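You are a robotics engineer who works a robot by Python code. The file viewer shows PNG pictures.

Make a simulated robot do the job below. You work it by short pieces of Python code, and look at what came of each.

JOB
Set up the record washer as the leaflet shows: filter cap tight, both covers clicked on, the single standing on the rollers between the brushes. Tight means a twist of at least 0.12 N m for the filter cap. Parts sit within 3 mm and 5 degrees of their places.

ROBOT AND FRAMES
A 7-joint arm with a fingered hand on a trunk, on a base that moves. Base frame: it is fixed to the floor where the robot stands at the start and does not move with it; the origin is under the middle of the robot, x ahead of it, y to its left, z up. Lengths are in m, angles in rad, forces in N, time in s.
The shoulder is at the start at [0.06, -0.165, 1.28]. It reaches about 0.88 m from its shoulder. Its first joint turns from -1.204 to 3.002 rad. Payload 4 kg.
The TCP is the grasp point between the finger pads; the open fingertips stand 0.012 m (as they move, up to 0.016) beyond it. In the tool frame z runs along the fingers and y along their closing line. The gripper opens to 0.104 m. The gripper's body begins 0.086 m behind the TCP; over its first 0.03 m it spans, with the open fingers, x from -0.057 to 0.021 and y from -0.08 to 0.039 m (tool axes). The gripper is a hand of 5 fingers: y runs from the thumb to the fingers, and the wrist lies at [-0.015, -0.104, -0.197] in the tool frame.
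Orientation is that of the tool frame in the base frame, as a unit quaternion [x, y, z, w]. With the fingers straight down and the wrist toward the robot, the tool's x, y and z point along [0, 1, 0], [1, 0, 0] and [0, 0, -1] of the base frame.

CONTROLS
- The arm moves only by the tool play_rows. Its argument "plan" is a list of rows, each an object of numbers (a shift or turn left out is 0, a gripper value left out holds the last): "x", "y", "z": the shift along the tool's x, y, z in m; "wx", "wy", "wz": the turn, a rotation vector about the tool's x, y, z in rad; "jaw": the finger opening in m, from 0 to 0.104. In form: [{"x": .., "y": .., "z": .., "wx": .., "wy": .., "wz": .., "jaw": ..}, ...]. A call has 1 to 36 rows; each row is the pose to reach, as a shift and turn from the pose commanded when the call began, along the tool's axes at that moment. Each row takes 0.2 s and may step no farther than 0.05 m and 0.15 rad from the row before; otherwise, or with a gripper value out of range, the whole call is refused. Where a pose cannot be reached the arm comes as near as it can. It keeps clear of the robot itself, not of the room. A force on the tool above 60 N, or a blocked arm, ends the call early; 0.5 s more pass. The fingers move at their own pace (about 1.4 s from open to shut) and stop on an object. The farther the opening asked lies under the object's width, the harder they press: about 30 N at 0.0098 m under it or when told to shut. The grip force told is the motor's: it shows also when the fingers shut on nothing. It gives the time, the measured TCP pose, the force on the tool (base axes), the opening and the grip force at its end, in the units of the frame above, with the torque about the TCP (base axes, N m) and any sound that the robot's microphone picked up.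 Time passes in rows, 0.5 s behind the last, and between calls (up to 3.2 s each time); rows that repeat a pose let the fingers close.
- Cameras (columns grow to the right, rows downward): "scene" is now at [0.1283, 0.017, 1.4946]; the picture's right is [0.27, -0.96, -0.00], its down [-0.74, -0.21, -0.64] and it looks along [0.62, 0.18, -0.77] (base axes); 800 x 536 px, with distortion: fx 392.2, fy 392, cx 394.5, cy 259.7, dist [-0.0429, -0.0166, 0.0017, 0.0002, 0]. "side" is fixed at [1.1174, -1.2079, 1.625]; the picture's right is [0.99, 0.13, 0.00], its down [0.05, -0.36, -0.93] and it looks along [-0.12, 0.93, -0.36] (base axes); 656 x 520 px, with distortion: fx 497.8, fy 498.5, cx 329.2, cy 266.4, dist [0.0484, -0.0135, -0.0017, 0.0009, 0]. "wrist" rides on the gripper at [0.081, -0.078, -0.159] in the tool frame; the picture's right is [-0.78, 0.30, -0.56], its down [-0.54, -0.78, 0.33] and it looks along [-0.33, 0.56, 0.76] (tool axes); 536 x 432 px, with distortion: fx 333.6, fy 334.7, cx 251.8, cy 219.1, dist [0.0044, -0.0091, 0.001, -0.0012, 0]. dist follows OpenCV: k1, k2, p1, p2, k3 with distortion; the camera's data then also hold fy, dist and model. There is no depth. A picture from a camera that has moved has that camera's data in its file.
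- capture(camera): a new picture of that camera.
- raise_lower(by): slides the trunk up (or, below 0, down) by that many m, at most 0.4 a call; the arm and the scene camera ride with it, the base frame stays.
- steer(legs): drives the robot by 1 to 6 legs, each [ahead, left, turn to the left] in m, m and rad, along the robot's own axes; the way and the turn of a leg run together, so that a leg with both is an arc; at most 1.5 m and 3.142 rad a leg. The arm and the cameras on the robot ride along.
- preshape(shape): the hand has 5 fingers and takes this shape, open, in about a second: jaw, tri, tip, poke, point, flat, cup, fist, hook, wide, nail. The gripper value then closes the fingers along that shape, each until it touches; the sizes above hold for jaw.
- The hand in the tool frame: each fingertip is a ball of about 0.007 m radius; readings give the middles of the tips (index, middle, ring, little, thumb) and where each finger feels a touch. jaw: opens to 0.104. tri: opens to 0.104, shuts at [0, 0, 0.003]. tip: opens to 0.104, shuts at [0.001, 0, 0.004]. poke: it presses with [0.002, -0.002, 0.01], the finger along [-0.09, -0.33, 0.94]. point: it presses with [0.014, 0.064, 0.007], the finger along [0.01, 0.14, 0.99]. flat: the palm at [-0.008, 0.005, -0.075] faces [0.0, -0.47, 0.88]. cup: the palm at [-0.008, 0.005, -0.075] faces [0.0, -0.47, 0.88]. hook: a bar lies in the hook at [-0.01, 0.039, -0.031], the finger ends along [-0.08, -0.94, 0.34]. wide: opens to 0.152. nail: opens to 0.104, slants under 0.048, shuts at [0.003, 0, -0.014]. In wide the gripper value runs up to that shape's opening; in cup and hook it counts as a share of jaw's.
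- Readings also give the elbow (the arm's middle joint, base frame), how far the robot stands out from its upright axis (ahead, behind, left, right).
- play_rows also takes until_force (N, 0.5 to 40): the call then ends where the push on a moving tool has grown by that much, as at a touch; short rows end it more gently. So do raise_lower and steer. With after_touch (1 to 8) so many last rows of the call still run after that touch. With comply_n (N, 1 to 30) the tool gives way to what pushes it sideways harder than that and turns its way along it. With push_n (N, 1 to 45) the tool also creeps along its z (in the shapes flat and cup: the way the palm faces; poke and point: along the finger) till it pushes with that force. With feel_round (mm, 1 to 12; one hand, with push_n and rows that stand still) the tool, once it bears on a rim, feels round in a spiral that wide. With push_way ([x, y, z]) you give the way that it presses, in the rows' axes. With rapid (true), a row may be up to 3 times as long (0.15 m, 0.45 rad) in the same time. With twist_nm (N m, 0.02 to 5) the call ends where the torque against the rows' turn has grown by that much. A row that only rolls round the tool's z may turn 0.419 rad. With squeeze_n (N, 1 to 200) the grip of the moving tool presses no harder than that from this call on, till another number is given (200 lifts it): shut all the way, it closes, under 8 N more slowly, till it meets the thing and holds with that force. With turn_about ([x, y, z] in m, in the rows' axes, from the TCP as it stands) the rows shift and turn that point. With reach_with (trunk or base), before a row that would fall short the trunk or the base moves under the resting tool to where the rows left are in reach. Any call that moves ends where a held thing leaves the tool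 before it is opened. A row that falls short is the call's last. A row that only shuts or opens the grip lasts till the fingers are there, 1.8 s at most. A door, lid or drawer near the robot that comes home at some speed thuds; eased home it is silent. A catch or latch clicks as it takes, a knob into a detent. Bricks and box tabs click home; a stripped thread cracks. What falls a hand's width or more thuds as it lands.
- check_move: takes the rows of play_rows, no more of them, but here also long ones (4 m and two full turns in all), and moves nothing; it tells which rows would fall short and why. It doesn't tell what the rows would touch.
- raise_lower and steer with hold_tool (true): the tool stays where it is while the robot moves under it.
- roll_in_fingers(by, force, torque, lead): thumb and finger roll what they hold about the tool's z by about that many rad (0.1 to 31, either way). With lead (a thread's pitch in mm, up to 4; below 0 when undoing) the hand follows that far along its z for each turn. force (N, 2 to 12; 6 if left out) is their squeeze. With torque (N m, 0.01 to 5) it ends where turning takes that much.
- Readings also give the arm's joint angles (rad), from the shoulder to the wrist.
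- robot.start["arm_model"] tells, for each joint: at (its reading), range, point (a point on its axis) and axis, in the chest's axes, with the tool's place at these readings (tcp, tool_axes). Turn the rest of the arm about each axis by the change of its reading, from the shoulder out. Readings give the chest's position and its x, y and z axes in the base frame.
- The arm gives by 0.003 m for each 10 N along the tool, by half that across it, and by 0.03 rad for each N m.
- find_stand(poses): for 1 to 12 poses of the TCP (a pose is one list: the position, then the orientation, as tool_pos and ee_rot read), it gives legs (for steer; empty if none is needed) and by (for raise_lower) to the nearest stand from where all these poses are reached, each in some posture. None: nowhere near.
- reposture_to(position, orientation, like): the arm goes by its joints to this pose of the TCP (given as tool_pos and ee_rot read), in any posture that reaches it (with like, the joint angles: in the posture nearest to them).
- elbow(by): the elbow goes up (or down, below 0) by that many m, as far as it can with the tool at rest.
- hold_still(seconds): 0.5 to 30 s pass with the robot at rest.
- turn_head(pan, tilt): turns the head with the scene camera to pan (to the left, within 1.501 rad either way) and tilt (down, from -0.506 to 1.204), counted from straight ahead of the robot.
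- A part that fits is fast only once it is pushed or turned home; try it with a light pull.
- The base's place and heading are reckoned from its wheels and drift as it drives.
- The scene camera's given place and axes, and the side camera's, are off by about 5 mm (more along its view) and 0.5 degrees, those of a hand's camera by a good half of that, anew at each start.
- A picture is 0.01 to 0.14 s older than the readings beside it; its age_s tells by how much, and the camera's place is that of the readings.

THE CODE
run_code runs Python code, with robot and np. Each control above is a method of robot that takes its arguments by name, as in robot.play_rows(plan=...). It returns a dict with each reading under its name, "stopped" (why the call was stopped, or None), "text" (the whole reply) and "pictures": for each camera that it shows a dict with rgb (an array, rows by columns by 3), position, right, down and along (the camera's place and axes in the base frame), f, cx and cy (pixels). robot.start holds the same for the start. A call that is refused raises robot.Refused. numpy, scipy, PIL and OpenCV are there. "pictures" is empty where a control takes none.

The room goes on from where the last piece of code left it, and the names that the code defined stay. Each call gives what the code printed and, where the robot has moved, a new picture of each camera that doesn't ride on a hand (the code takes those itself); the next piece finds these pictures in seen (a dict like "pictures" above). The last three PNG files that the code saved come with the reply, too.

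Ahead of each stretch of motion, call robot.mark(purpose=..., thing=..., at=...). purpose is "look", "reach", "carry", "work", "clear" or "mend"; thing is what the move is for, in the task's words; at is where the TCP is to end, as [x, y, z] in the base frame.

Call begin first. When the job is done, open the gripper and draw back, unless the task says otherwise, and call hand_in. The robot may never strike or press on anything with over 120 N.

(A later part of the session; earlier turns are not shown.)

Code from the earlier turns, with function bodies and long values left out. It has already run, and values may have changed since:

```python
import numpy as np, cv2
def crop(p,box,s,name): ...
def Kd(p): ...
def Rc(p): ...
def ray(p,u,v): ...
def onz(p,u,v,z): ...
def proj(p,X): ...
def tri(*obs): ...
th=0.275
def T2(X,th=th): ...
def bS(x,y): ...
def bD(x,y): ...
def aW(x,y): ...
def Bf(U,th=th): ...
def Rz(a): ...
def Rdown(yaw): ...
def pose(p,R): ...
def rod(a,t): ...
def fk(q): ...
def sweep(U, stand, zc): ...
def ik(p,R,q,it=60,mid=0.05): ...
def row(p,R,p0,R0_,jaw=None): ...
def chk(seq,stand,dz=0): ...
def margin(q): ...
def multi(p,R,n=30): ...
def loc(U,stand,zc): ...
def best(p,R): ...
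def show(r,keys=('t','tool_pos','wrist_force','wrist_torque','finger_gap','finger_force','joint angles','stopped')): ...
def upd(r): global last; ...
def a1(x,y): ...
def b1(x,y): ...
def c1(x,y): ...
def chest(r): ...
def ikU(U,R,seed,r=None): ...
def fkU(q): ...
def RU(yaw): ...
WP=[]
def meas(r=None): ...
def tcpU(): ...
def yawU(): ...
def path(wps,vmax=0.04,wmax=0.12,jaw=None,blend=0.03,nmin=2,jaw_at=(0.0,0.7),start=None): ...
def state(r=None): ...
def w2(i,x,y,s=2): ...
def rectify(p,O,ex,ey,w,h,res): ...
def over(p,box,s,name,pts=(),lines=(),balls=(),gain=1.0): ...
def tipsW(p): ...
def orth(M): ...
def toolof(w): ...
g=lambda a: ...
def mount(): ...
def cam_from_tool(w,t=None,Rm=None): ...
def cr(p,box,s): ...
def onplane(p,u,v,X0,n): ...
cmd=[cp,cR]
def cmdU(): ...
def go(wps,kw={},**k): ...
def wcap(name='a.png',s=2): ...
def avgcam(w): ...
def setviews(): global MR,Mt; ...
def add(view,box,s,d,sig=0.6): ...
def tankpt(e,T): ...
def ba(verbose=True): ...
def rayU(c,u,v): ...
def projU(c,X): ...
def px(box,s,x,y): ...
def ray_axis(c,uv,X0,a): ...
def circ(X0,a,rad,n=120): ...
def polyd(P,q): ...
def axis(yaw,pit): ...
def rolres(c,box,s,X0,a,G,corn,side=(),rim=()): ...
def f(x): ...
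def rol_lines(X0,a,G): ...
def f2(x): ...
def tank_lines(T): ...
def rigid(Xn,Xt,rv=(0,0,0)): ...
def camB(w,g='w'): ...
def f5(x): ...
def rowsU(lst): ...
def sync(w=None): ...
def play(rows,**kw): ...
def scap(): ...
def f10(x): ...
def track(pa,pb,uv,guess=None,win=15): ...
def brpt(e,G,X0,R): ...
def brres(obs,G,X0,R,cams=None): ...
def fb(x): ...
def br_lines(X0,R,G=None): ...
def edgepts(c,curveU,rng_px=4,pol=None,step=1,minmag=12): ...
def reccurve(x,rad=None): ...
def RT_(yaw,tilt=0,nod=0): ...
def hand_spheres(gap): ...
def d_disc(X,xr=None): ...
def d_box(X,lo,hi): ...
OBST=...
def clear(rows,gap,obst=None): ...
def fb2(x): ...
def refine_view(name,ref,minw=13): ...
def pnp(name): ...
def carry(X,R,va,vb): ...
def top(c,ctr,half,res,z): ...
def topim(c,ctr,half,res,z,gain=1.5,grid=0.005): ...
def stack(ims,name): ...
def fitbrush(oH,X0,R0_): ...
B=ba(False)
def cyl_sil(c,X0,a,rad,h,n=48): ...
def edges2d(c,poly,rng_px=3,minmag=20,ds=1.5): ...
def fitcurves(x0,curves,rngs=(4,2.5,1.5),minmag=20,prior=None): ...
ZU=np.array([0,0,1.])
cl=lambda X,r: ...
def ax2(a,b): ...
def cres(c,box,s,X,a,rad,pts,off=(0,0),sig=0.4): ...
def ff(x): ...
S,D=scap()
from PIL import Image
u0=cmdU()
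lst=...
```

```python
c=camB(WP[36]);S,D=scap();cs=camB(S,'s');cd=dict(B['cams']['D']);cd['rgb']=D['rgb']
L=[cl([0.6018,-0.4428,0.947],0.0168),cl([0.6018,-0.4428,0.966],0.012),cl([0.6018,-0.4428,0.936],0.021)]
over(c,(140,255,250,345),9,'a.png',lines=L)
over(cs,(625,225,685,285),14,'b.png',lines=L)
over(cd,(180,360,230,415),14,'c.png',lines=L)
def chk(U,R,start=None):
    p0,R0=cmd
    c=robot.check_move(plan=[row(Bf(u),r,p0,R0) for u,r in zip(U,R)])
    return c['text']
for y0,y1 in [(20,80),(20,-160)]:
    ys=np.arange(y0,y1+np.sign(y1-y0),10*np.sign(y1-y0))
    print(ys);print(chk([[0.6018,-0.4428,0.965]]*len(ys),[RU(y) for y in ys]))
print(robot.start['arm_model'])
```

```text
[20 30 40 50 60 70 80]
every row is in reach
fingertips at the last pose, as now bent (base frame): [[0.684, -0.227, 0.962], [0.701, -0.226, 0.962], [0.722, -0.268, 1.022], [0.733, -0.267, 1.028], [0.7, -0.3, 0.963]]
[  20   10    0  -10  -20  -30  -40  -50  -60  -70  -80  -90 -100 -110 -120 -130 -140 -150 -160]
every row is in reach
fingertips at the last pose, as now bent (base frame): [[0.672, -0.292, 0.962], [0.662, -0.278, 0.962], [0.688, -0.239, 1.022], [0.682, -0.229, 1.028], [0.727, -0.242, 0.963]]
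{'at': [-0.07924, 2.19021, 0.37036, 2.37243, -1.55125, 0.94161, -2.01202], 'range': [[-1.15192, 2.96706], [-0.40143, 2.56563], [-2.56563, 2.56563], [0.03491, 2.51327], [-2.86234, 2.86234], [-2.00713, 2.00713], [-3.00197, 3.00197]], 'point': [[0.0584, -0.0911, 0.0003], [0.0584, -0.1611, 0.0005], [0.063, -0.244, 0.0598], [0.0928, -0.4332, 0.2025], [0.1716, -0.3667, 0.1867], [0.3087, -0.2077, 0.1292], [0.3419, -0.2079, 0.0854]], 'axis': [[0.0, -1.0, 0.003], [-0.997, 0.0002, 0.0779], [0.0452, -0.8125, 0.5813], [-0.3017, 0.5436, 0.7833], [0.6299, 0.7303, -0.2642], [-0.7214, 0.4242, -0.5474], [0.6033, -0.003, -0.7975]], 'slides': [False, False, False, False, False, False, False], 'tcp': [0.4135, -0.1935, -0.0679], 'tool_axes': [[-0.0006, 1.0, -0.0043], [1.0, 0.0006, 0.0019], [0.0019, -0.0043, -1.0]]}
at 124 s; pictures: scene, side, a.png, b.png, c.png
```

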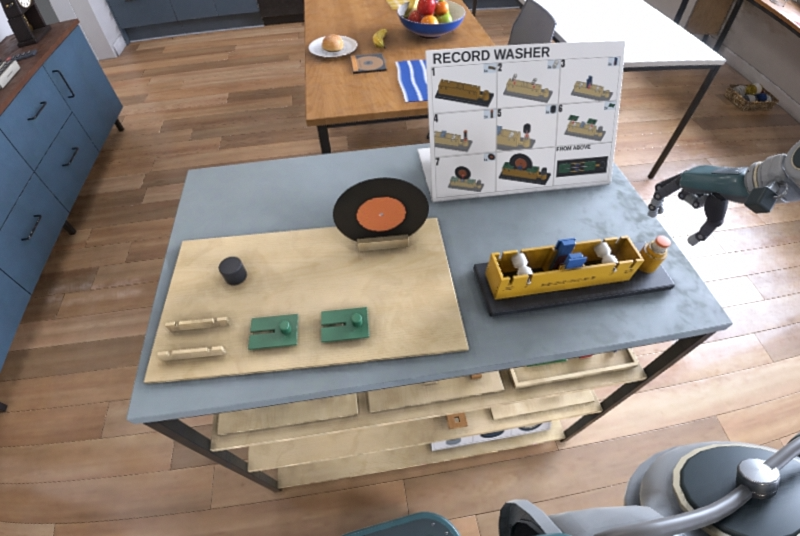

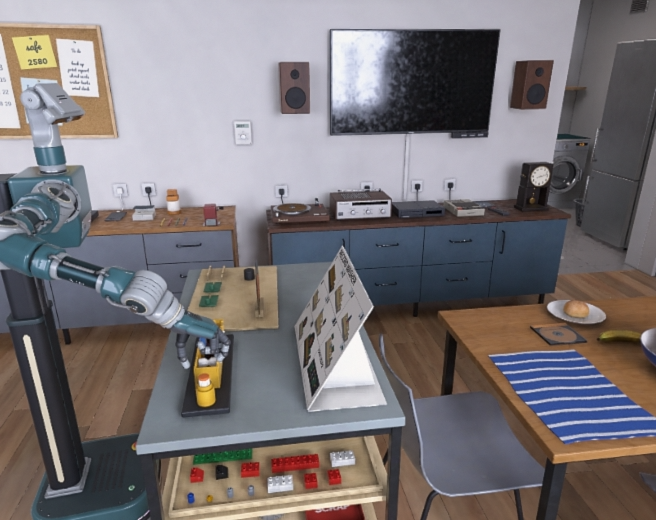

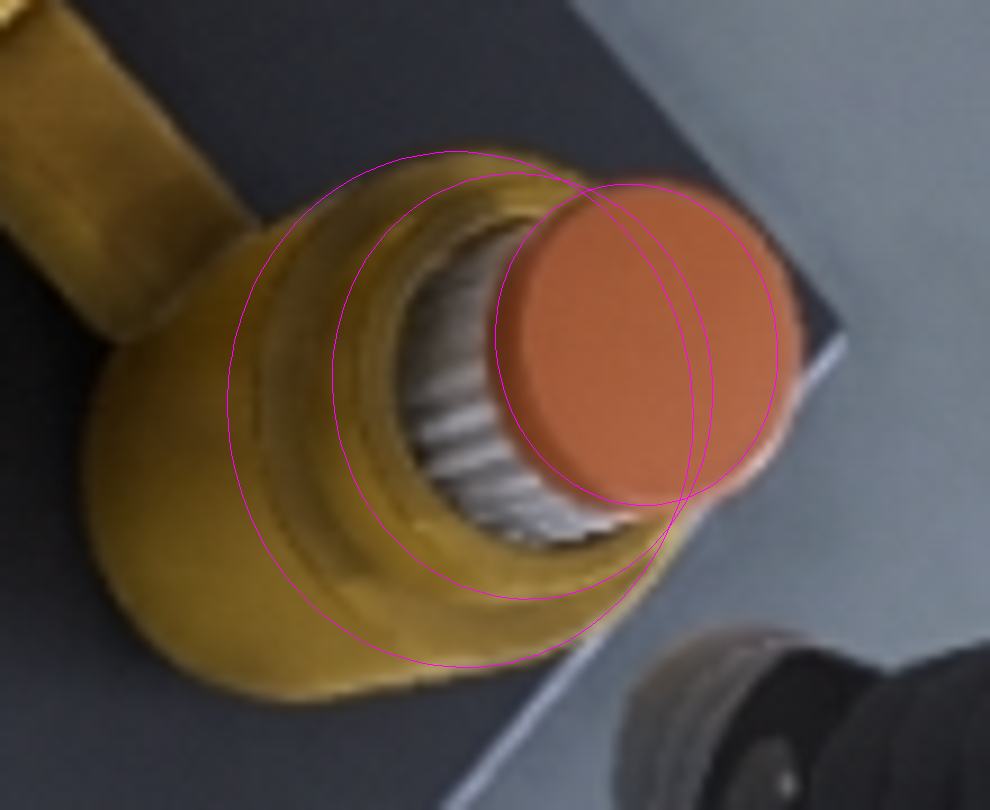

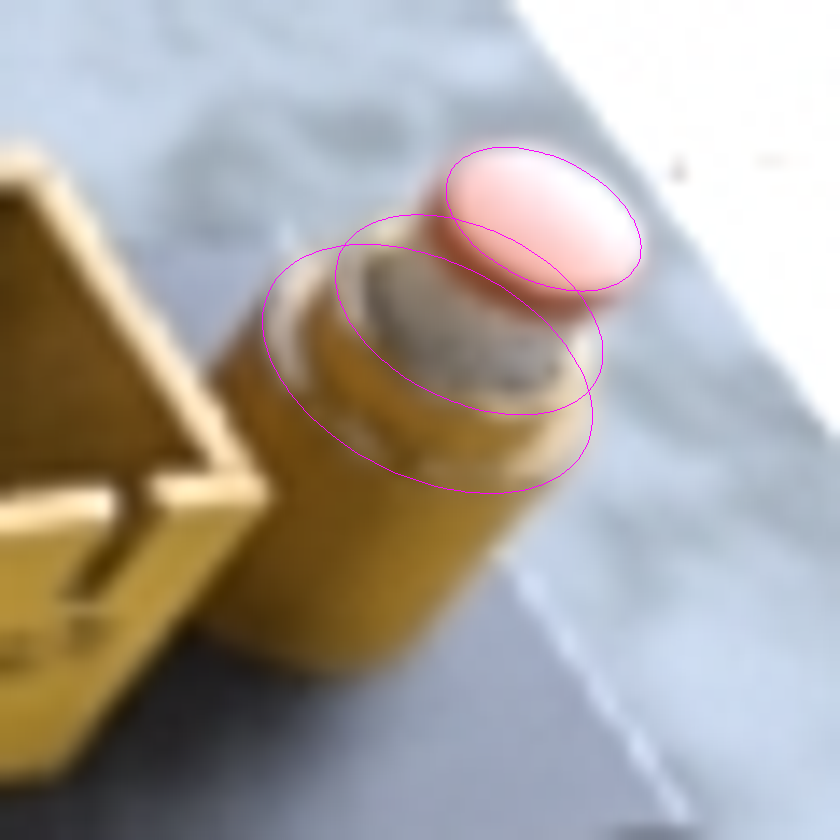

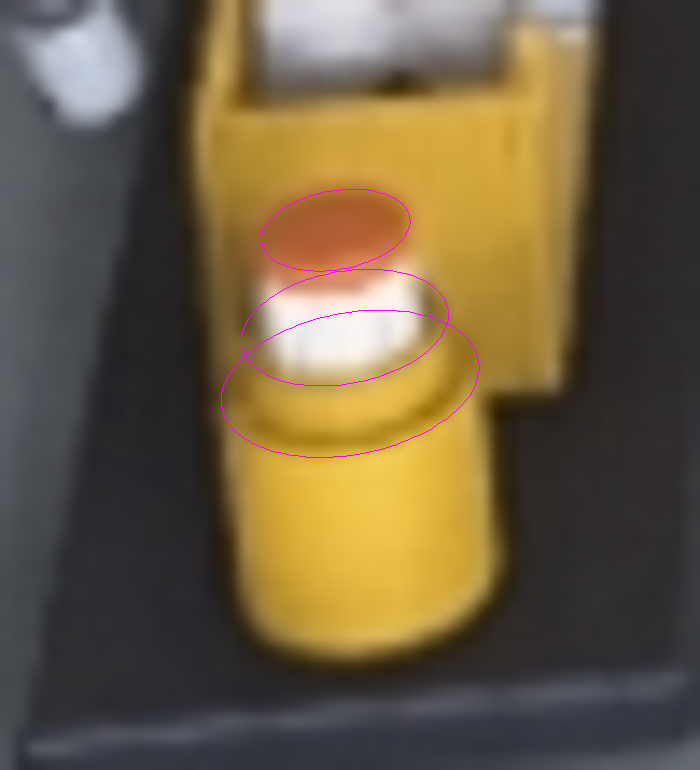

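```python
robot.mark(purpose='reach',thing='filter cap',at=list(Bf([0.702,0.3306,0.9165])))
wps=[([0.600,-0.36,1.035],RU(20)),([0.600,0.18,1.03],RU(25)),([0.690,0.318,0.985],RU(30)),([0.702,0.3306,0.950],RU(30))]
rows=path(wps,start=tuple(cmd),vmax=0.045,jaw=0.066)
print(len(rows),list(OBST.keys()))
print(clear(rows,0.066))
r=go(wps,vmax=0.045,jaw=0.066)
w=wcap('w.png');setviews()
c=camB(w)
L=[cl([0.702,0.3306,0.924],0.0206),cl([0.702,0.3306,0.889],0.0206)]
over(c,(130,200,330,400),5,'a.png',lines=L,gain=1.8)
```

```text
21 ['record', 'brushA', 'leaflet', 'filter', 'table']
{'record': (0.0741, 10, [0.002, 0.053, -0.028]), 'brushA': (0.0553, 9, [0.0, 0.041, 0.004]), 'leaflet': (0.2239, 0, [0.0, 0.041, 0.004]), 'filter': (0.0461, 16, [0.0, -0.041, 0.003]), 'table': (0.0505, 20, [0.0, 0.041, 0.004])}
t 128.7 U [0.701  0.3308 0.9499] yaw 29.7 z [ 0.002 -0.007 -1.   ] F(U) [-0.7 -0.9 -0.5] M(U) [-0.02 -0.01  0.01] gap 0.0652 grip 0.1 q [1.051, 0.073, -1.225, 1.326, 0.555, -1.218, 0.752] stopped None
    fingertips: [[0.0092, 0.0403, 0.0035], [-0.0081, 0.0403, 0.004], [-0.0251, -0.0066, -0.0553], [-0.0366, -0.0083, -0.0616], [-0.0012, -0.0409, 0.0032]]
    joints allow a turn about the tool's z of: [1.396, -1.571]
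    meas-cmd mm [-1.   0.2 -0.1] rot mrad [-7. -2. -5.]
wrist pic 37 tool from cam [0.7008 0.3306 0.9499]
at 129 s; pictures: scene, side, w.png, a.png
```

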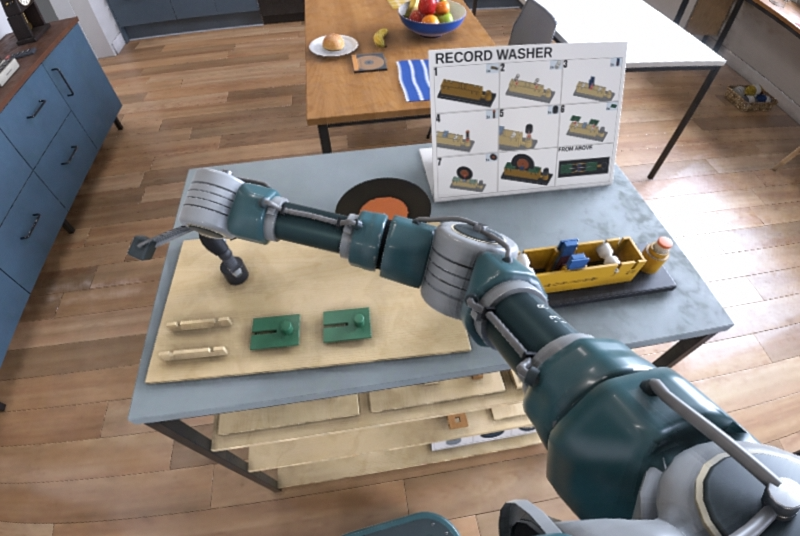

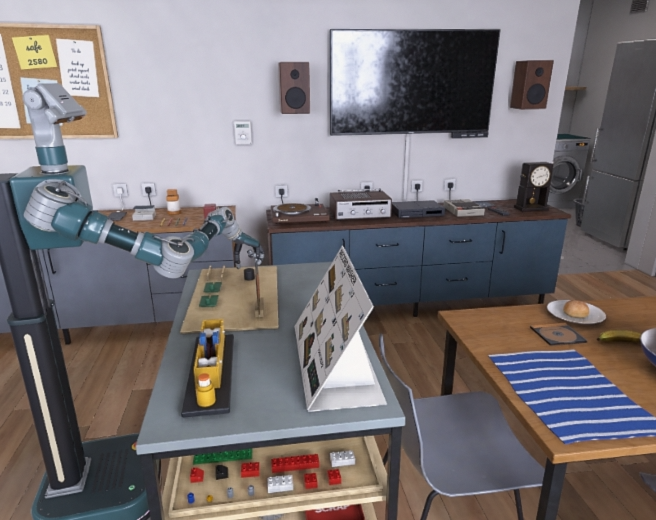

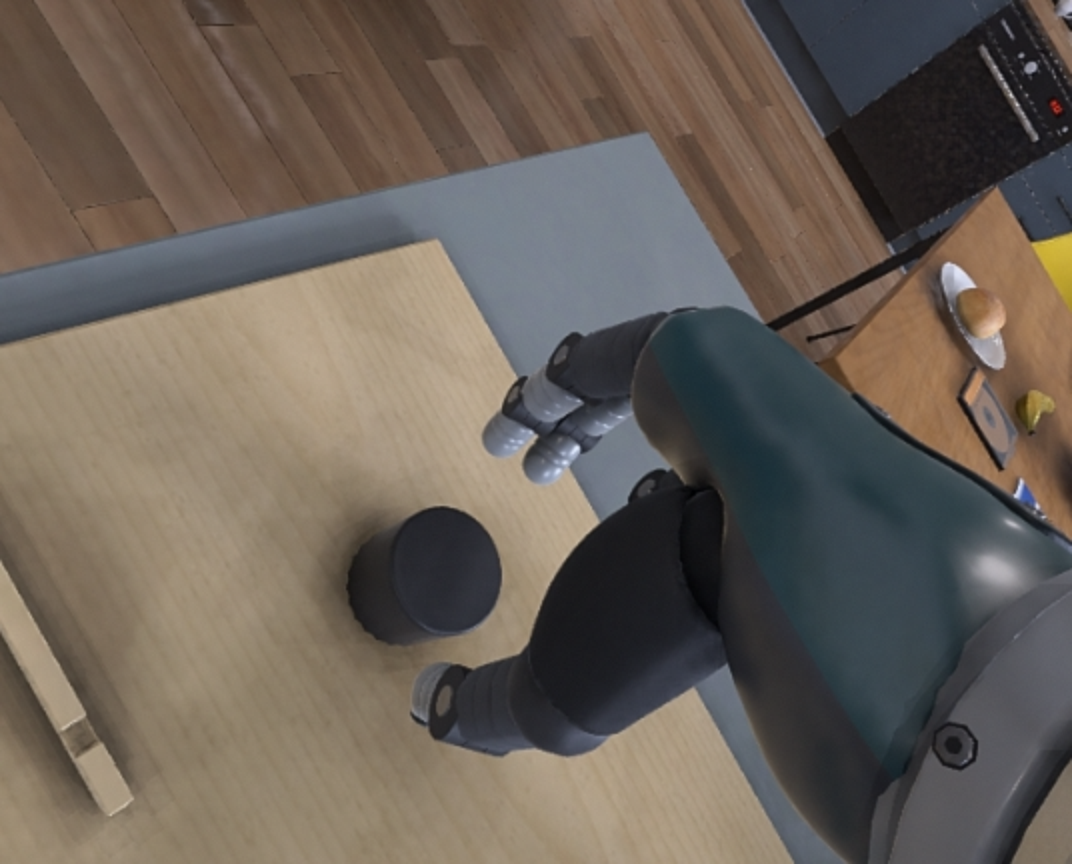

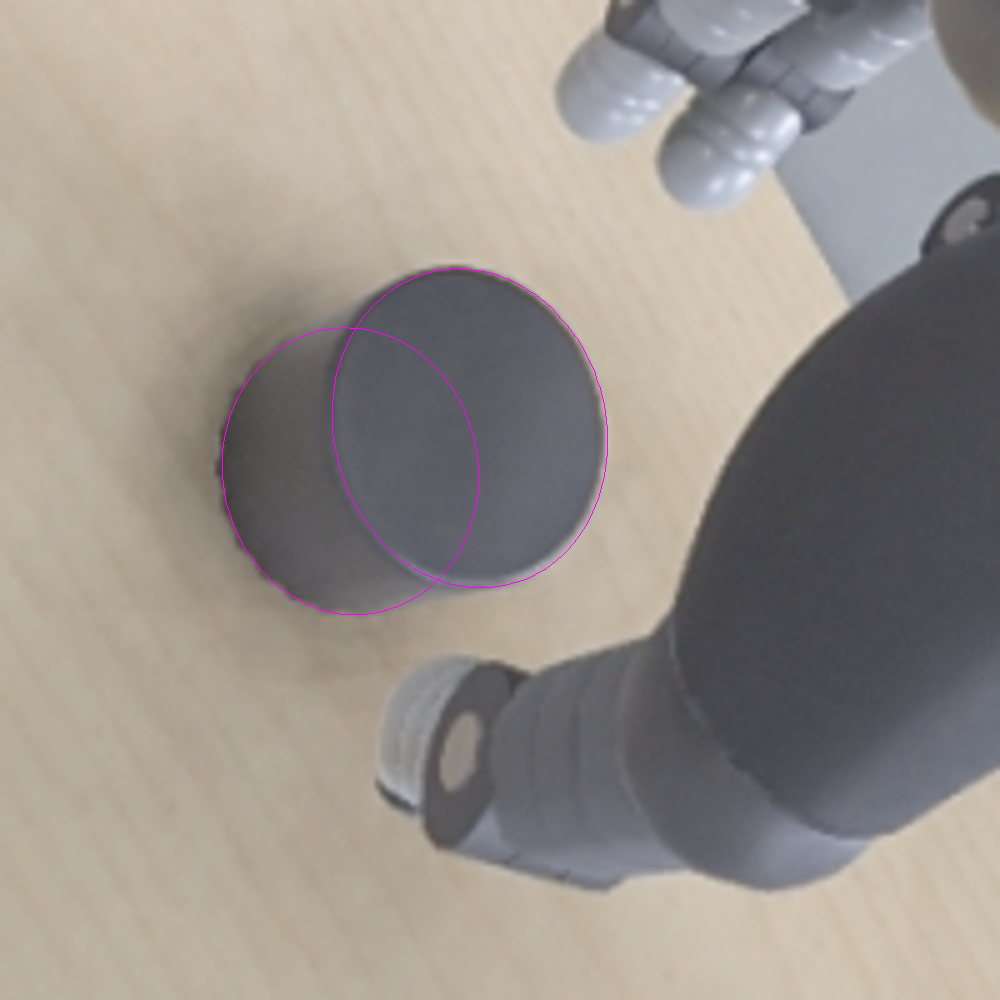

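```python
print(chest(last),WP[36]['chest'])
tgt=np.array([0.7027,0.3305,0.9160])
r=go([(tgt,RU(30))],vmax=0.02,jaw=0.052,jaw_at=(0.4,0.7),kw=dict())
r=play([{'jaw':0.0}],squeeze_n=14)
w=wcap('w.png');setviews()
```

```text
(array([0.0861, 0.1349, 1.2807]), array([[ 0.9295, -0.3687,  0.0031],
       [ 0.3687,  0.9295,  0.0004],
       [-0.0031,  0.0008,  1.    ]])) (array([0.0846, 0.129 , 1.2816]), array([[ 0.9295, -0.3688,  0.0026],
       [ 0.3688,  0.9295, -0.004 ],
       [-0.0009,  0.0046,  1.    ]]))
t 130.2 U [0.7012 0.3304 0.9145] yaw 29.7 z [ 0.005 -0.006 -1.   ] F(U) [ 1.   0.  -0.7] M(U) [0.01 0.02 0.02] gap 0.0522 grip 0.0 q [1.002, 0.061, -1.243, 1.267, 0.513, -1.145, 0.75] stopped None
    fingertips: [[0.0093, 0.0334, 0.0036], [-0.0095, 0.0328, 0.0039], [-0.0251, -0.0066, -0.0553], [-0.0371, -0.0083, -0.0613], [-0.0012, -0.034, 0.0027]]
    joints allow a turn about the tool's z of: [1.222, -1.396]
    meas-cmd mm [-1.5 -0.1 -1.5] rot mrad [-6. -5. -5.]
t 131.6 U [0.7014 0.3304 0.9145] yaw 29.7 z [ 0.005 -0.006 -1.   ] F(U) [-0.2  0.1  0.8] M(U) [-0.01 -0.02  0.01] gap 0.0366 grip 9.6 q [1.004, 0.061, -1.243, 1.267, 0.513, -1.145, 0.75] stopped None
    mean force: [0.1, 0.04, 0.0]
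    fingertips: [[0.0073, 0.0243, 0.0037], [-0.009, 0.0246, 0.004], [-0.0251, -0.0074, -0.0582], [-0.0359, -0.0079, -0.0639], [-0.0003, -0.0259, 0.0024]]
    touch: [[0.0054, 0.0189, 0.0036], [-0.0057, 0.02, 0.0039], -, -, [-0.0002, -0.0219, 0.0034]]
    joints allow a turn about the tool's z of: [1.222, -1.396]
    meas-cmd mm [-1.3 -0.1 -1.5] rot mrad [-6. -5. -5.]
wrist pic 38 tool from cam [0.701 0.331 0.914]
at 132 s; pictures: scene, side, w.png
```

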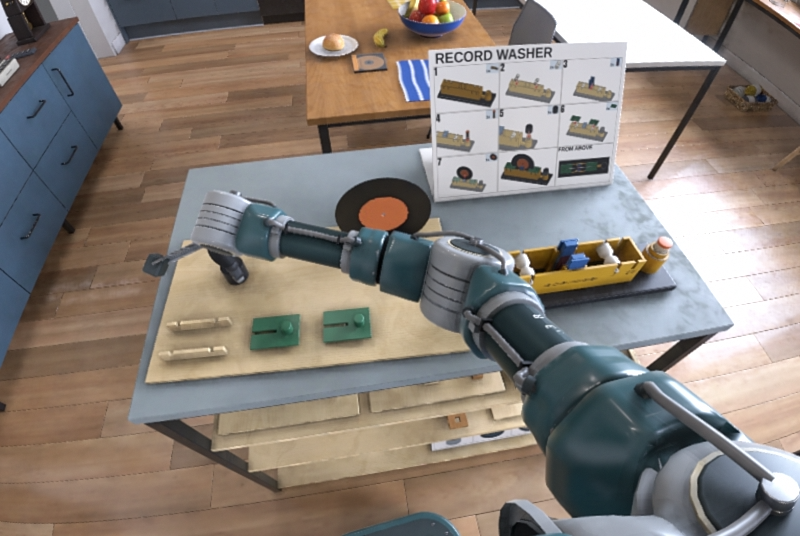

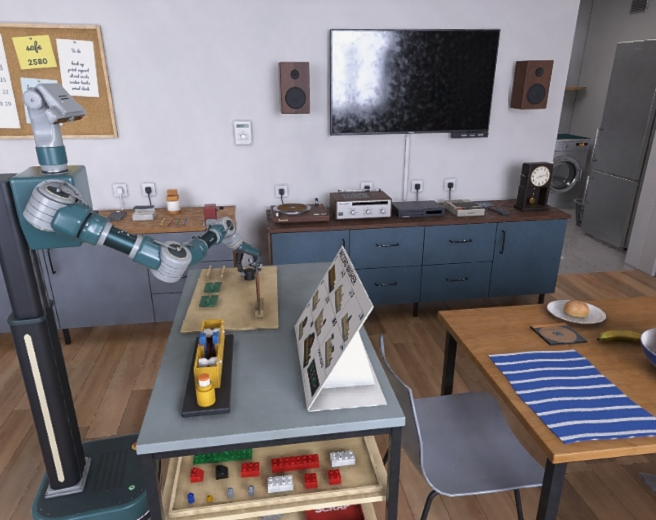

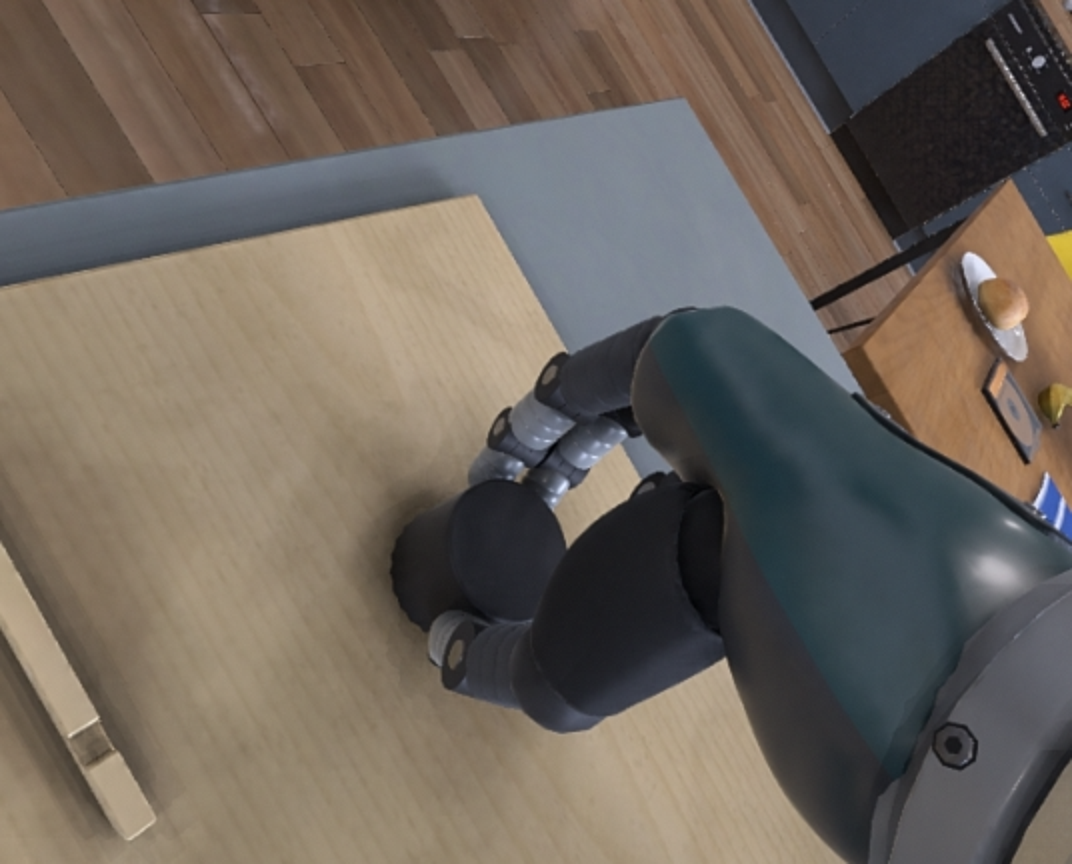

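```python
def capfit(cams,x0,r=0.0206,h=0.035,pr=None):
    def curves(x):
        a=np.array([x[3]/h,x[4]/h,1.0]);a/=np.linalg.norm(a)
        out=[]
        for c in cams:
            out.append((c,cyl_sil(c,x[:3],a,r,h)))
        return out
    return curves
robot.mark(purpose='carry',thing='filter cap',at=list(Bf([0.6018,-0.4428,0.970])))
wps=[([0.7027,0.3305,0.945],RU(30)),([0.610,0.20,1.04],RU(30)),([0.603,-0.30,1.045],RU(45)),([0.6035,-0.4428,1.035],RU(60)),([0.6035,-0.4428,0.999],RU(60))]
rows=path(wps,start=tuple(cmd),vmax=0.042,blend=0.025)
print(len(rows));print(clear(rows,0.04))
r=go(wps,vmax=0.042,blend=0.025)
w=wcap('w.png');setviews()
```

```text
23
{'record': (0.068, 8, [-0.045, 0.036, -0.056]), 'brushA': (0.0688, 11, [0.0, 0.028, 0.004]), 'leaflet': (0.2313, 22, [-0.045, 0.036, -0.056]), 'filter': (0.0446, 3, [0.0, -0.028, 0.003]), 'table': (0.027, 0, [0.0, 0.028, 0.004])}
t 136.7 U [ 0.6002 -0.4431  1.0001] yaw 59.8 z [ 0.004 -0.002 -1.   ] F(U) [-0.5 -0.5 -0.6] M(U) [ 0.01 -0.    0.  ] gap 0.0338 grip 14.2 q [0.806, 1.421, -0.899, 0.902, 2.19, -1.414, -1.592] stopped None
    fingertips: [[0.009, 0.0235, 0.0046], [-0.009, 0.0246, 0.004], [-0.0249, -0.0054, -0.0663], [-0.0371, -0.0061, -0.0716], [-0.0003, -0.0259, 0.0024]]
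    touch: [[0.0068, 0.0188, 0.0046], [-0.0059, 0.0207, 0.0038], -, -, [-0.0004, -0.0207, 0.003]]
    joints allow a turn about the tool's z of: [1.047, -0.524]
    meas-cmd mm [-3.3 -0.3  1.1] rot mrad [-2. -4. -4.]
wrist pic 39 tool from cam [ 0.6003 -0.4415  1.0016]
at 137 s; pictures: scene, side, w.png
```

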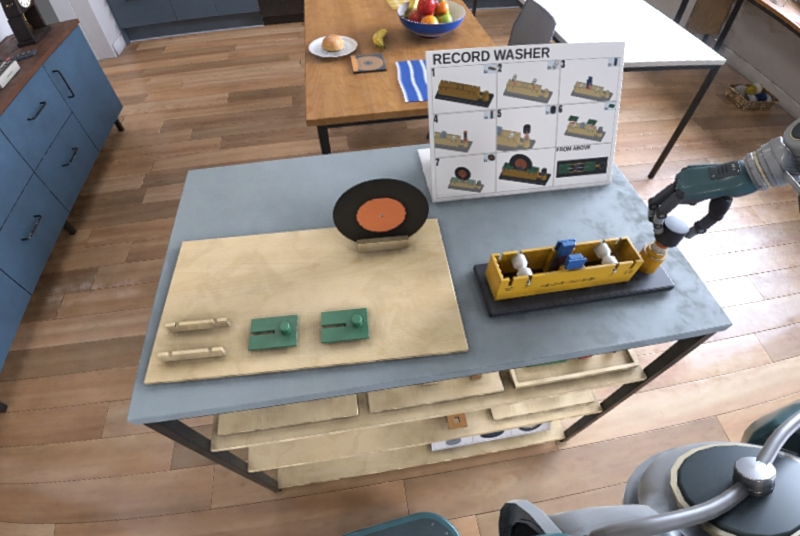

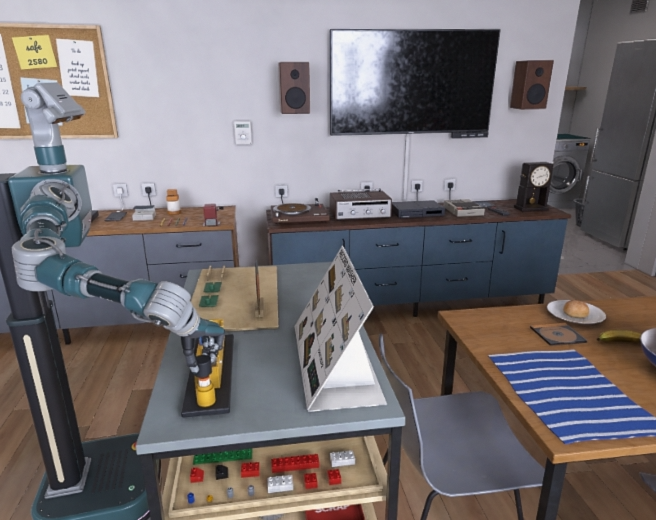

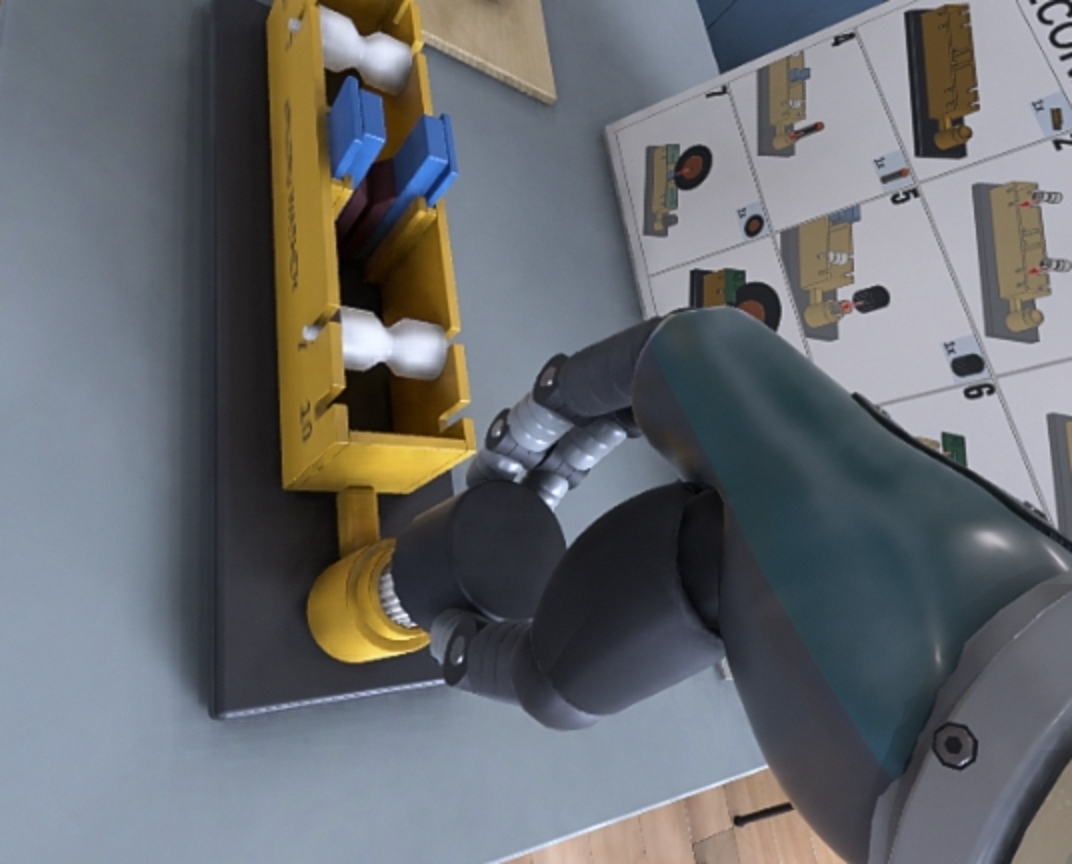

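```python
c38=camB(WP[38]);c39=camB(WP[39])
def capcurves(cams,r=0.0206,h=0.035):
    def f(x):
        a=np.array([x[3]/h,x[4]/h,1.0]);a/=np.linalg.norm(a)
        out=[]
        for c in cams:
            out.append((c,cyl_sil(c,x[:3],a,r,h)))
            out.append((c,projU(c,circ(x[:3]+a*h,a,r))))
        return out
    return f
def carryc(X,R,ca,cb):
    M=Rz(-th)@orth(Rc(cb)).T@orth(Rc(ca))@Rz(th)
    return T2(cb['position'])+M@(np.array(X)-T2(ca['position'])),M@R
X38=np.array([0.702,0.3306,0.889])
X39,a39=carryc(X38,ZU,c38,c39);print(X39,a39)
def capL(X,a,r=0.0206,h=0.035): return [circ(X,a,r)@Rz(th).T,circ(X+a*h,a,r)@Rz(th).T]
HL=[cl([0.6018,-0.4428,0.947],0.0168),cl([0.6018,-0.4428,0.936],0.021),cl([0.6018,-0.4428,0.947],0.013)]
over(c38,(180,220,300,340),8,'a.png',lines=capL(X38,ZU),gain=1.8)
over(c39,(140,220,300,340),7,'b.png',lines=capL(X39,a39)+HL,gain=1.8)
S,D=scap();cs=camB(S,'s');cd=dict(B['cams']['D']);cd['rgb']=D['rgb']
over(cs,(630,205,700,285),10,'c1.png',lines=capL(X39,a39)+HL,gain=1.3)
over(cd,(175,345,235,415),11.43,'c2.png',lines=capL(X39,a39)+HL,gain=1.5)
a,b=Image.open('c1.png'),Image.open('c2.png');im=Image.new('RGB',(a.width+b.width,800));im.paste(a,(0,0));im.paste(b,(a.width,0));im.save('c.png')
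import os;os.remove('c1.png');os.remove('c2.png')
```

```text
[ 0.6009 -0.4419  0.9756] [ 0.0038 -0.0009  1.    ]
at 137 s; pictures: a.png, b.png, c.png
```

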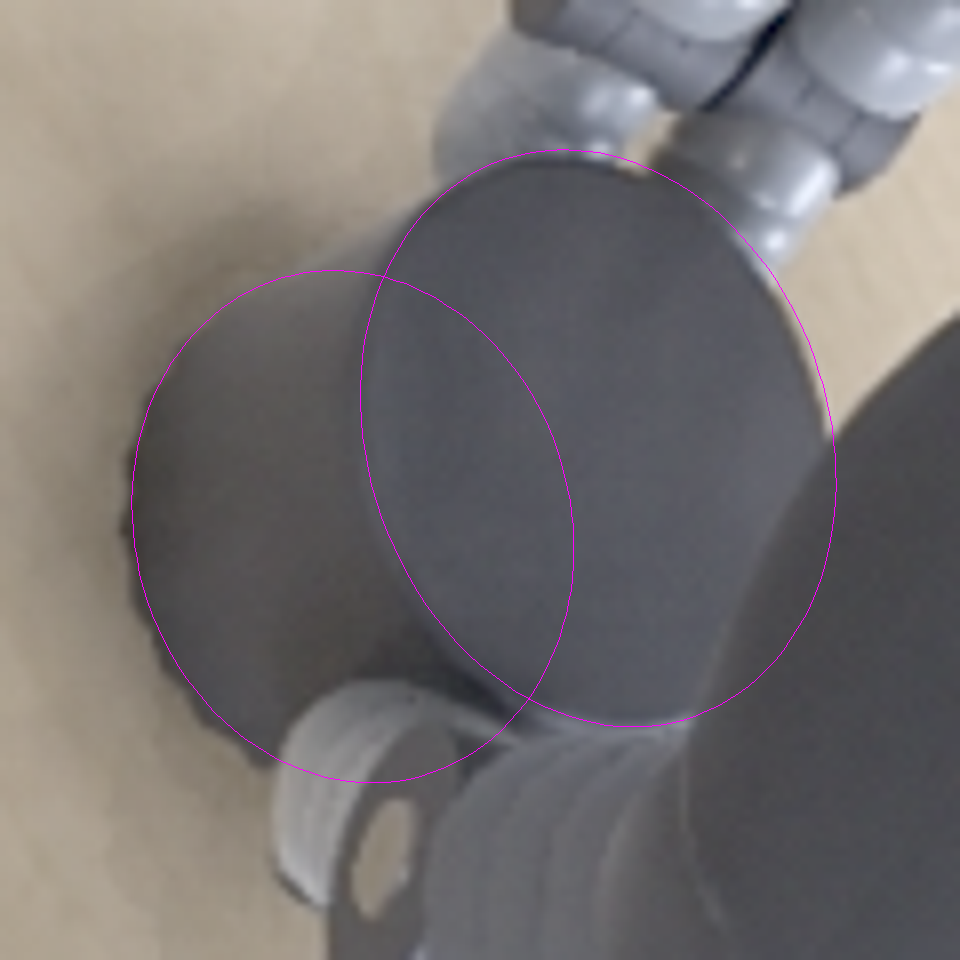

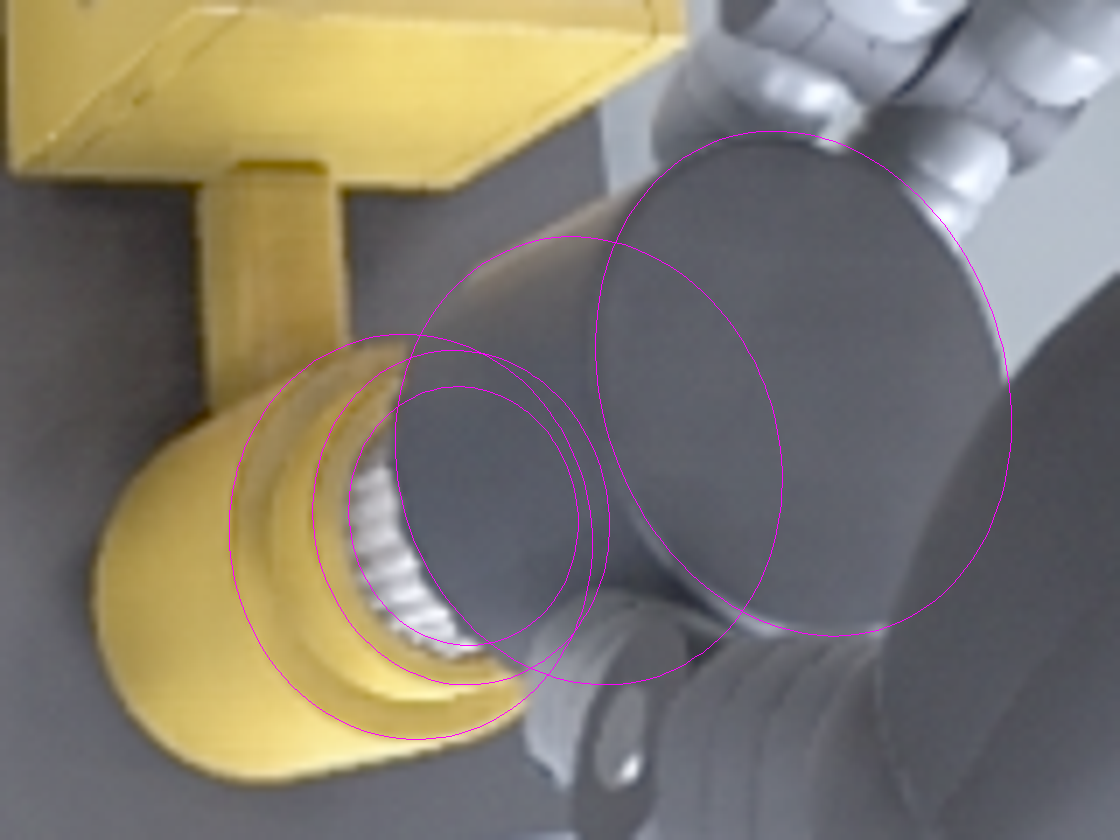

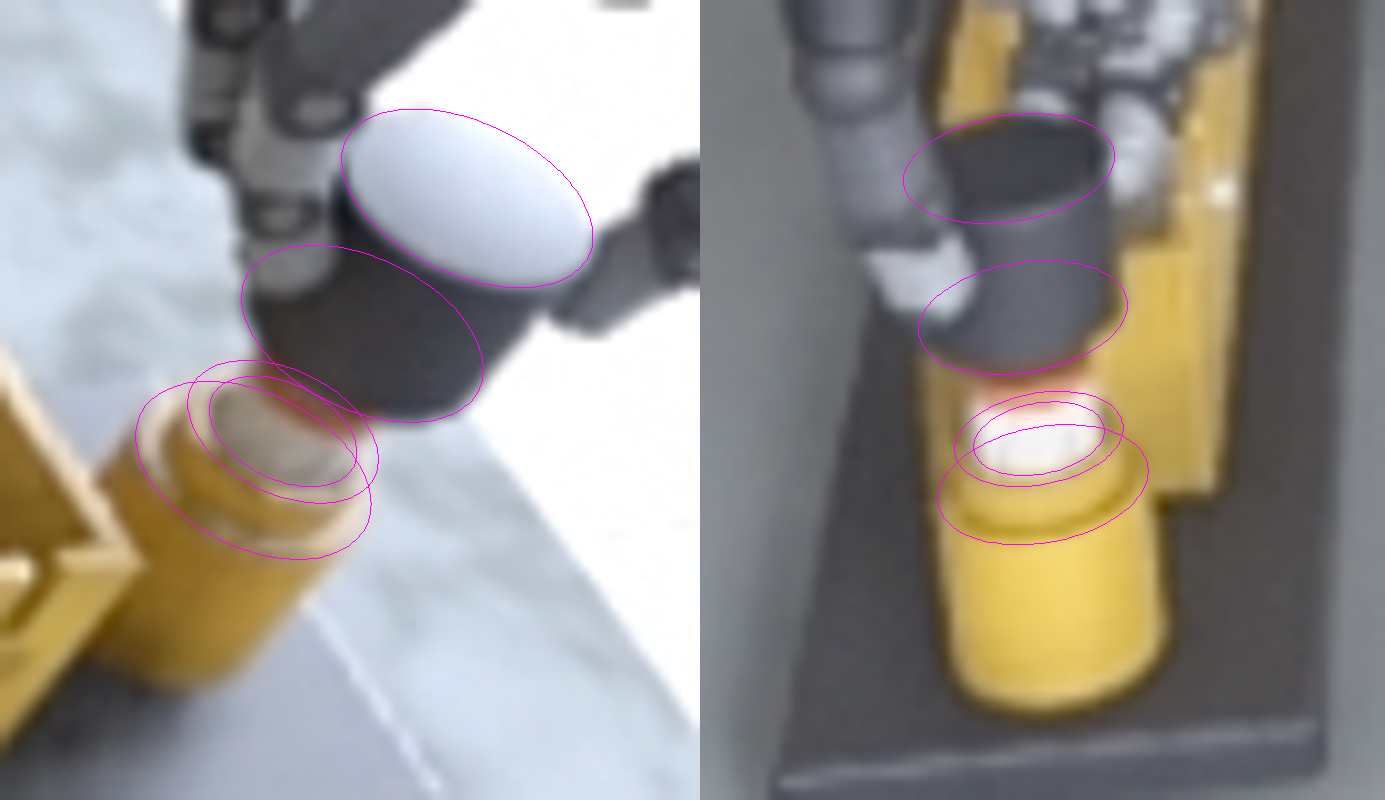

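```python
u0=cmdU();print(u0)
d=np.array([0.0016,-0.0010,0])
lst=[(u0+d*0.7+[0,0,-0.002],None,None)]+[(u0+d+[0,0,-dz],None,None) for dz in [0.006,0.011,0.016,0.020,0.0235,0.0255]]
r=play(rowsU(lst),until_force=3.0)
w=wcap(None);setviews()
def showcap(w,X=None,a=None):
    c=camB(w)
    if X is None: X,a=carryc(X38+[-0.0003,0,0],ZU,c38,c)
    print('cap',X,a)
    over(c,(140,220,300,340),7,'b.png',lines=capL(X,a)+HL,gain=1.8)
    S,D=scap();cs=camB(S,'s');cd=dict(B['cams']['D']);cd['rgb']=D['rgb']
    over(cs,(630,210,700,290),10,'/tmp/c1.png',lines=capL(X,a)+HL,gain=1.3)
    over(cd,(175,345,235,415),11.43,'/tmp/c2.png',lines=capL(X,a)+HL,gain=1.5)
    a_,b_=Image.open('/tmp/c1.png'),Image.open('/tmp/c2.png');im=Image.new('RGB',(a_.width+b_.width,800));im.paste(a_,(0,0));im.paste(b_,(a_.width,0));im.save('c.png')
showcap(w)
```

```text
[ 0.6035 -0.4428  0.999 ]
t 139.1 U [ 0.6025 -0.4452  0.9759] yaw 59.7 z [ 0.001 -0.003 -1.   ] F(U) [-0.9 -0.  -0.1] M(U) [ 0.01 -0.    0.  ] gap 0.0338 grip 13.6 q [0.773, 1.379, -0.897, 0.845, 2.194, -1.393, -1.639] stopped None
    fingertips: [[0.009, 0.0235, 0.0046], [-0.009, 0.0246, 0.004], [-0.0249, -0.0054, -0.0663], [-0.0371, -0.0061, -0.0716], [-0.0003, -0.0259, 0.0024]]
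    touch: [[0.0077, 0.0189, 0.0038], [-0.0059, 0.0197, 0.0045], -, -, [0.0002, -0.0206, 0.0028]]
    joints allow a turn about the tool's z of: [1.047, -0.524]
    meas-cmd mm [-2.6 -1.4  2.4] rot mrad [-3. -1. -6.]
wrist pic 40 tool from cam [ 0.602  -0.4449  0.9741]
cap [ 0.6026 -0.4448  0.9497] [ 0.0059 -0.0001  1.    ]
at 139 s; pictures: scene, side, c1.png, c2.png, c.png
```

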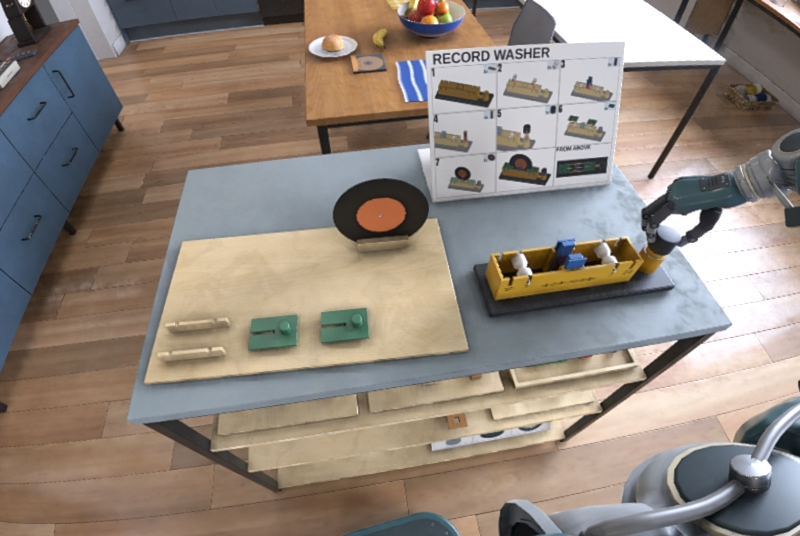

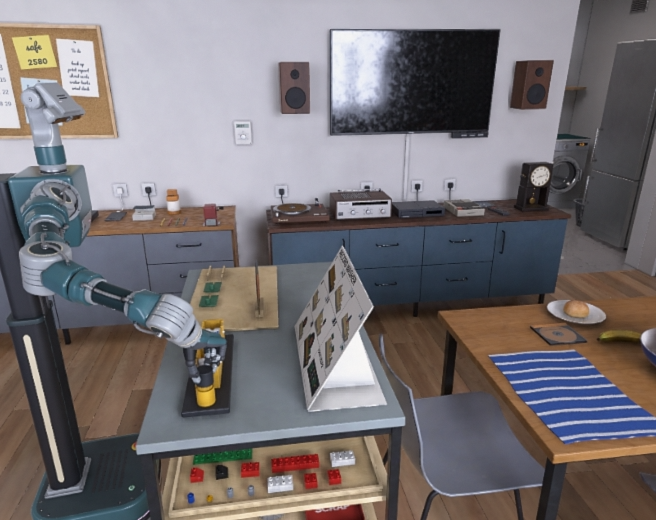

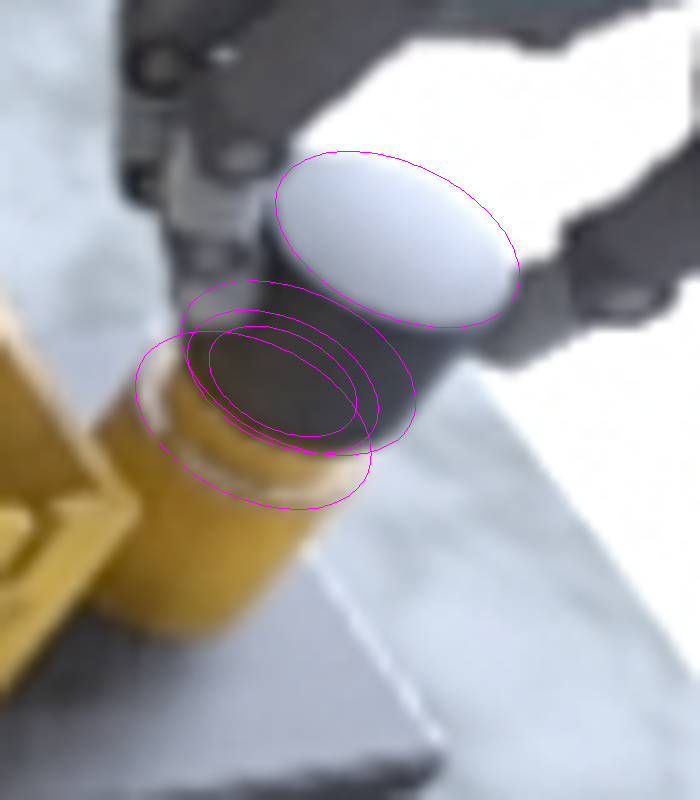

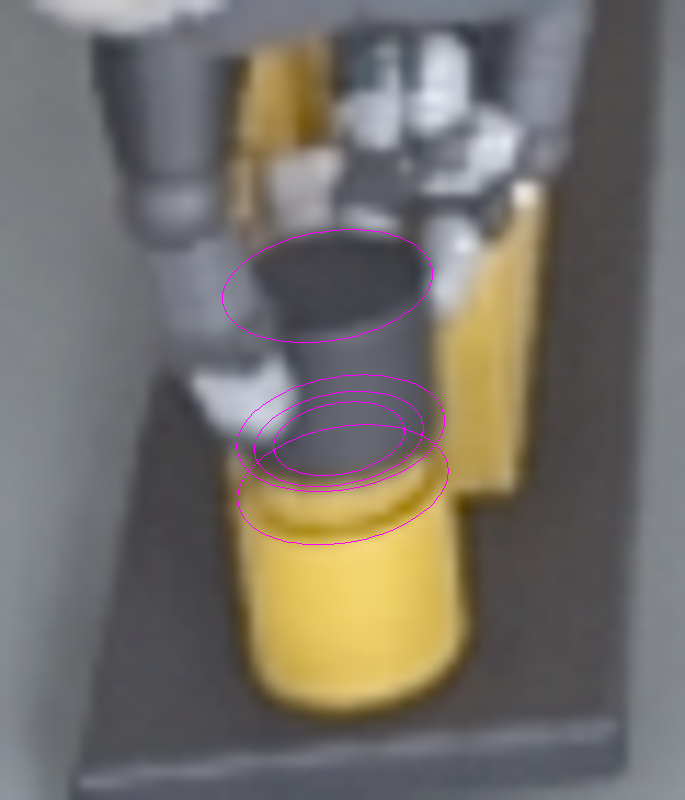

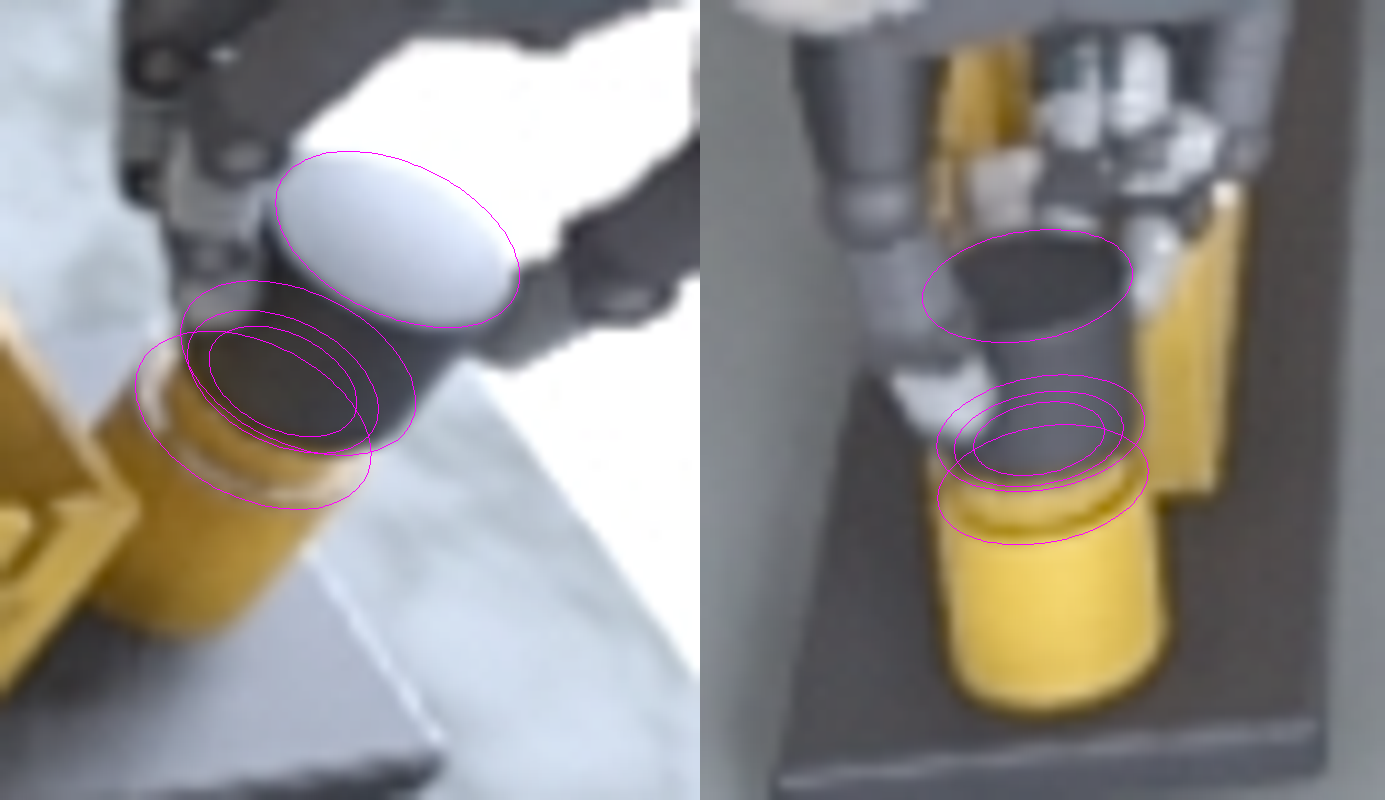

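View b.png

```text
The path b.png is not an absolute path, it should start with `/`. Maybe you meant /b.png?
```

```python
c=camB(WP[40]);X,a=carryc(X38+[-0.0003,0,0],ZU,c38,c)
over(c,(140,220,300,340),7,'b.png',lines=capL(X,a)+HL+[cl([0.6018,-0.4428,0.896],0.021)],gain=1.8)
print(os.getcwd())
```

```text
/workdir/runs/start0
at 139 s; pictures: b.png
```

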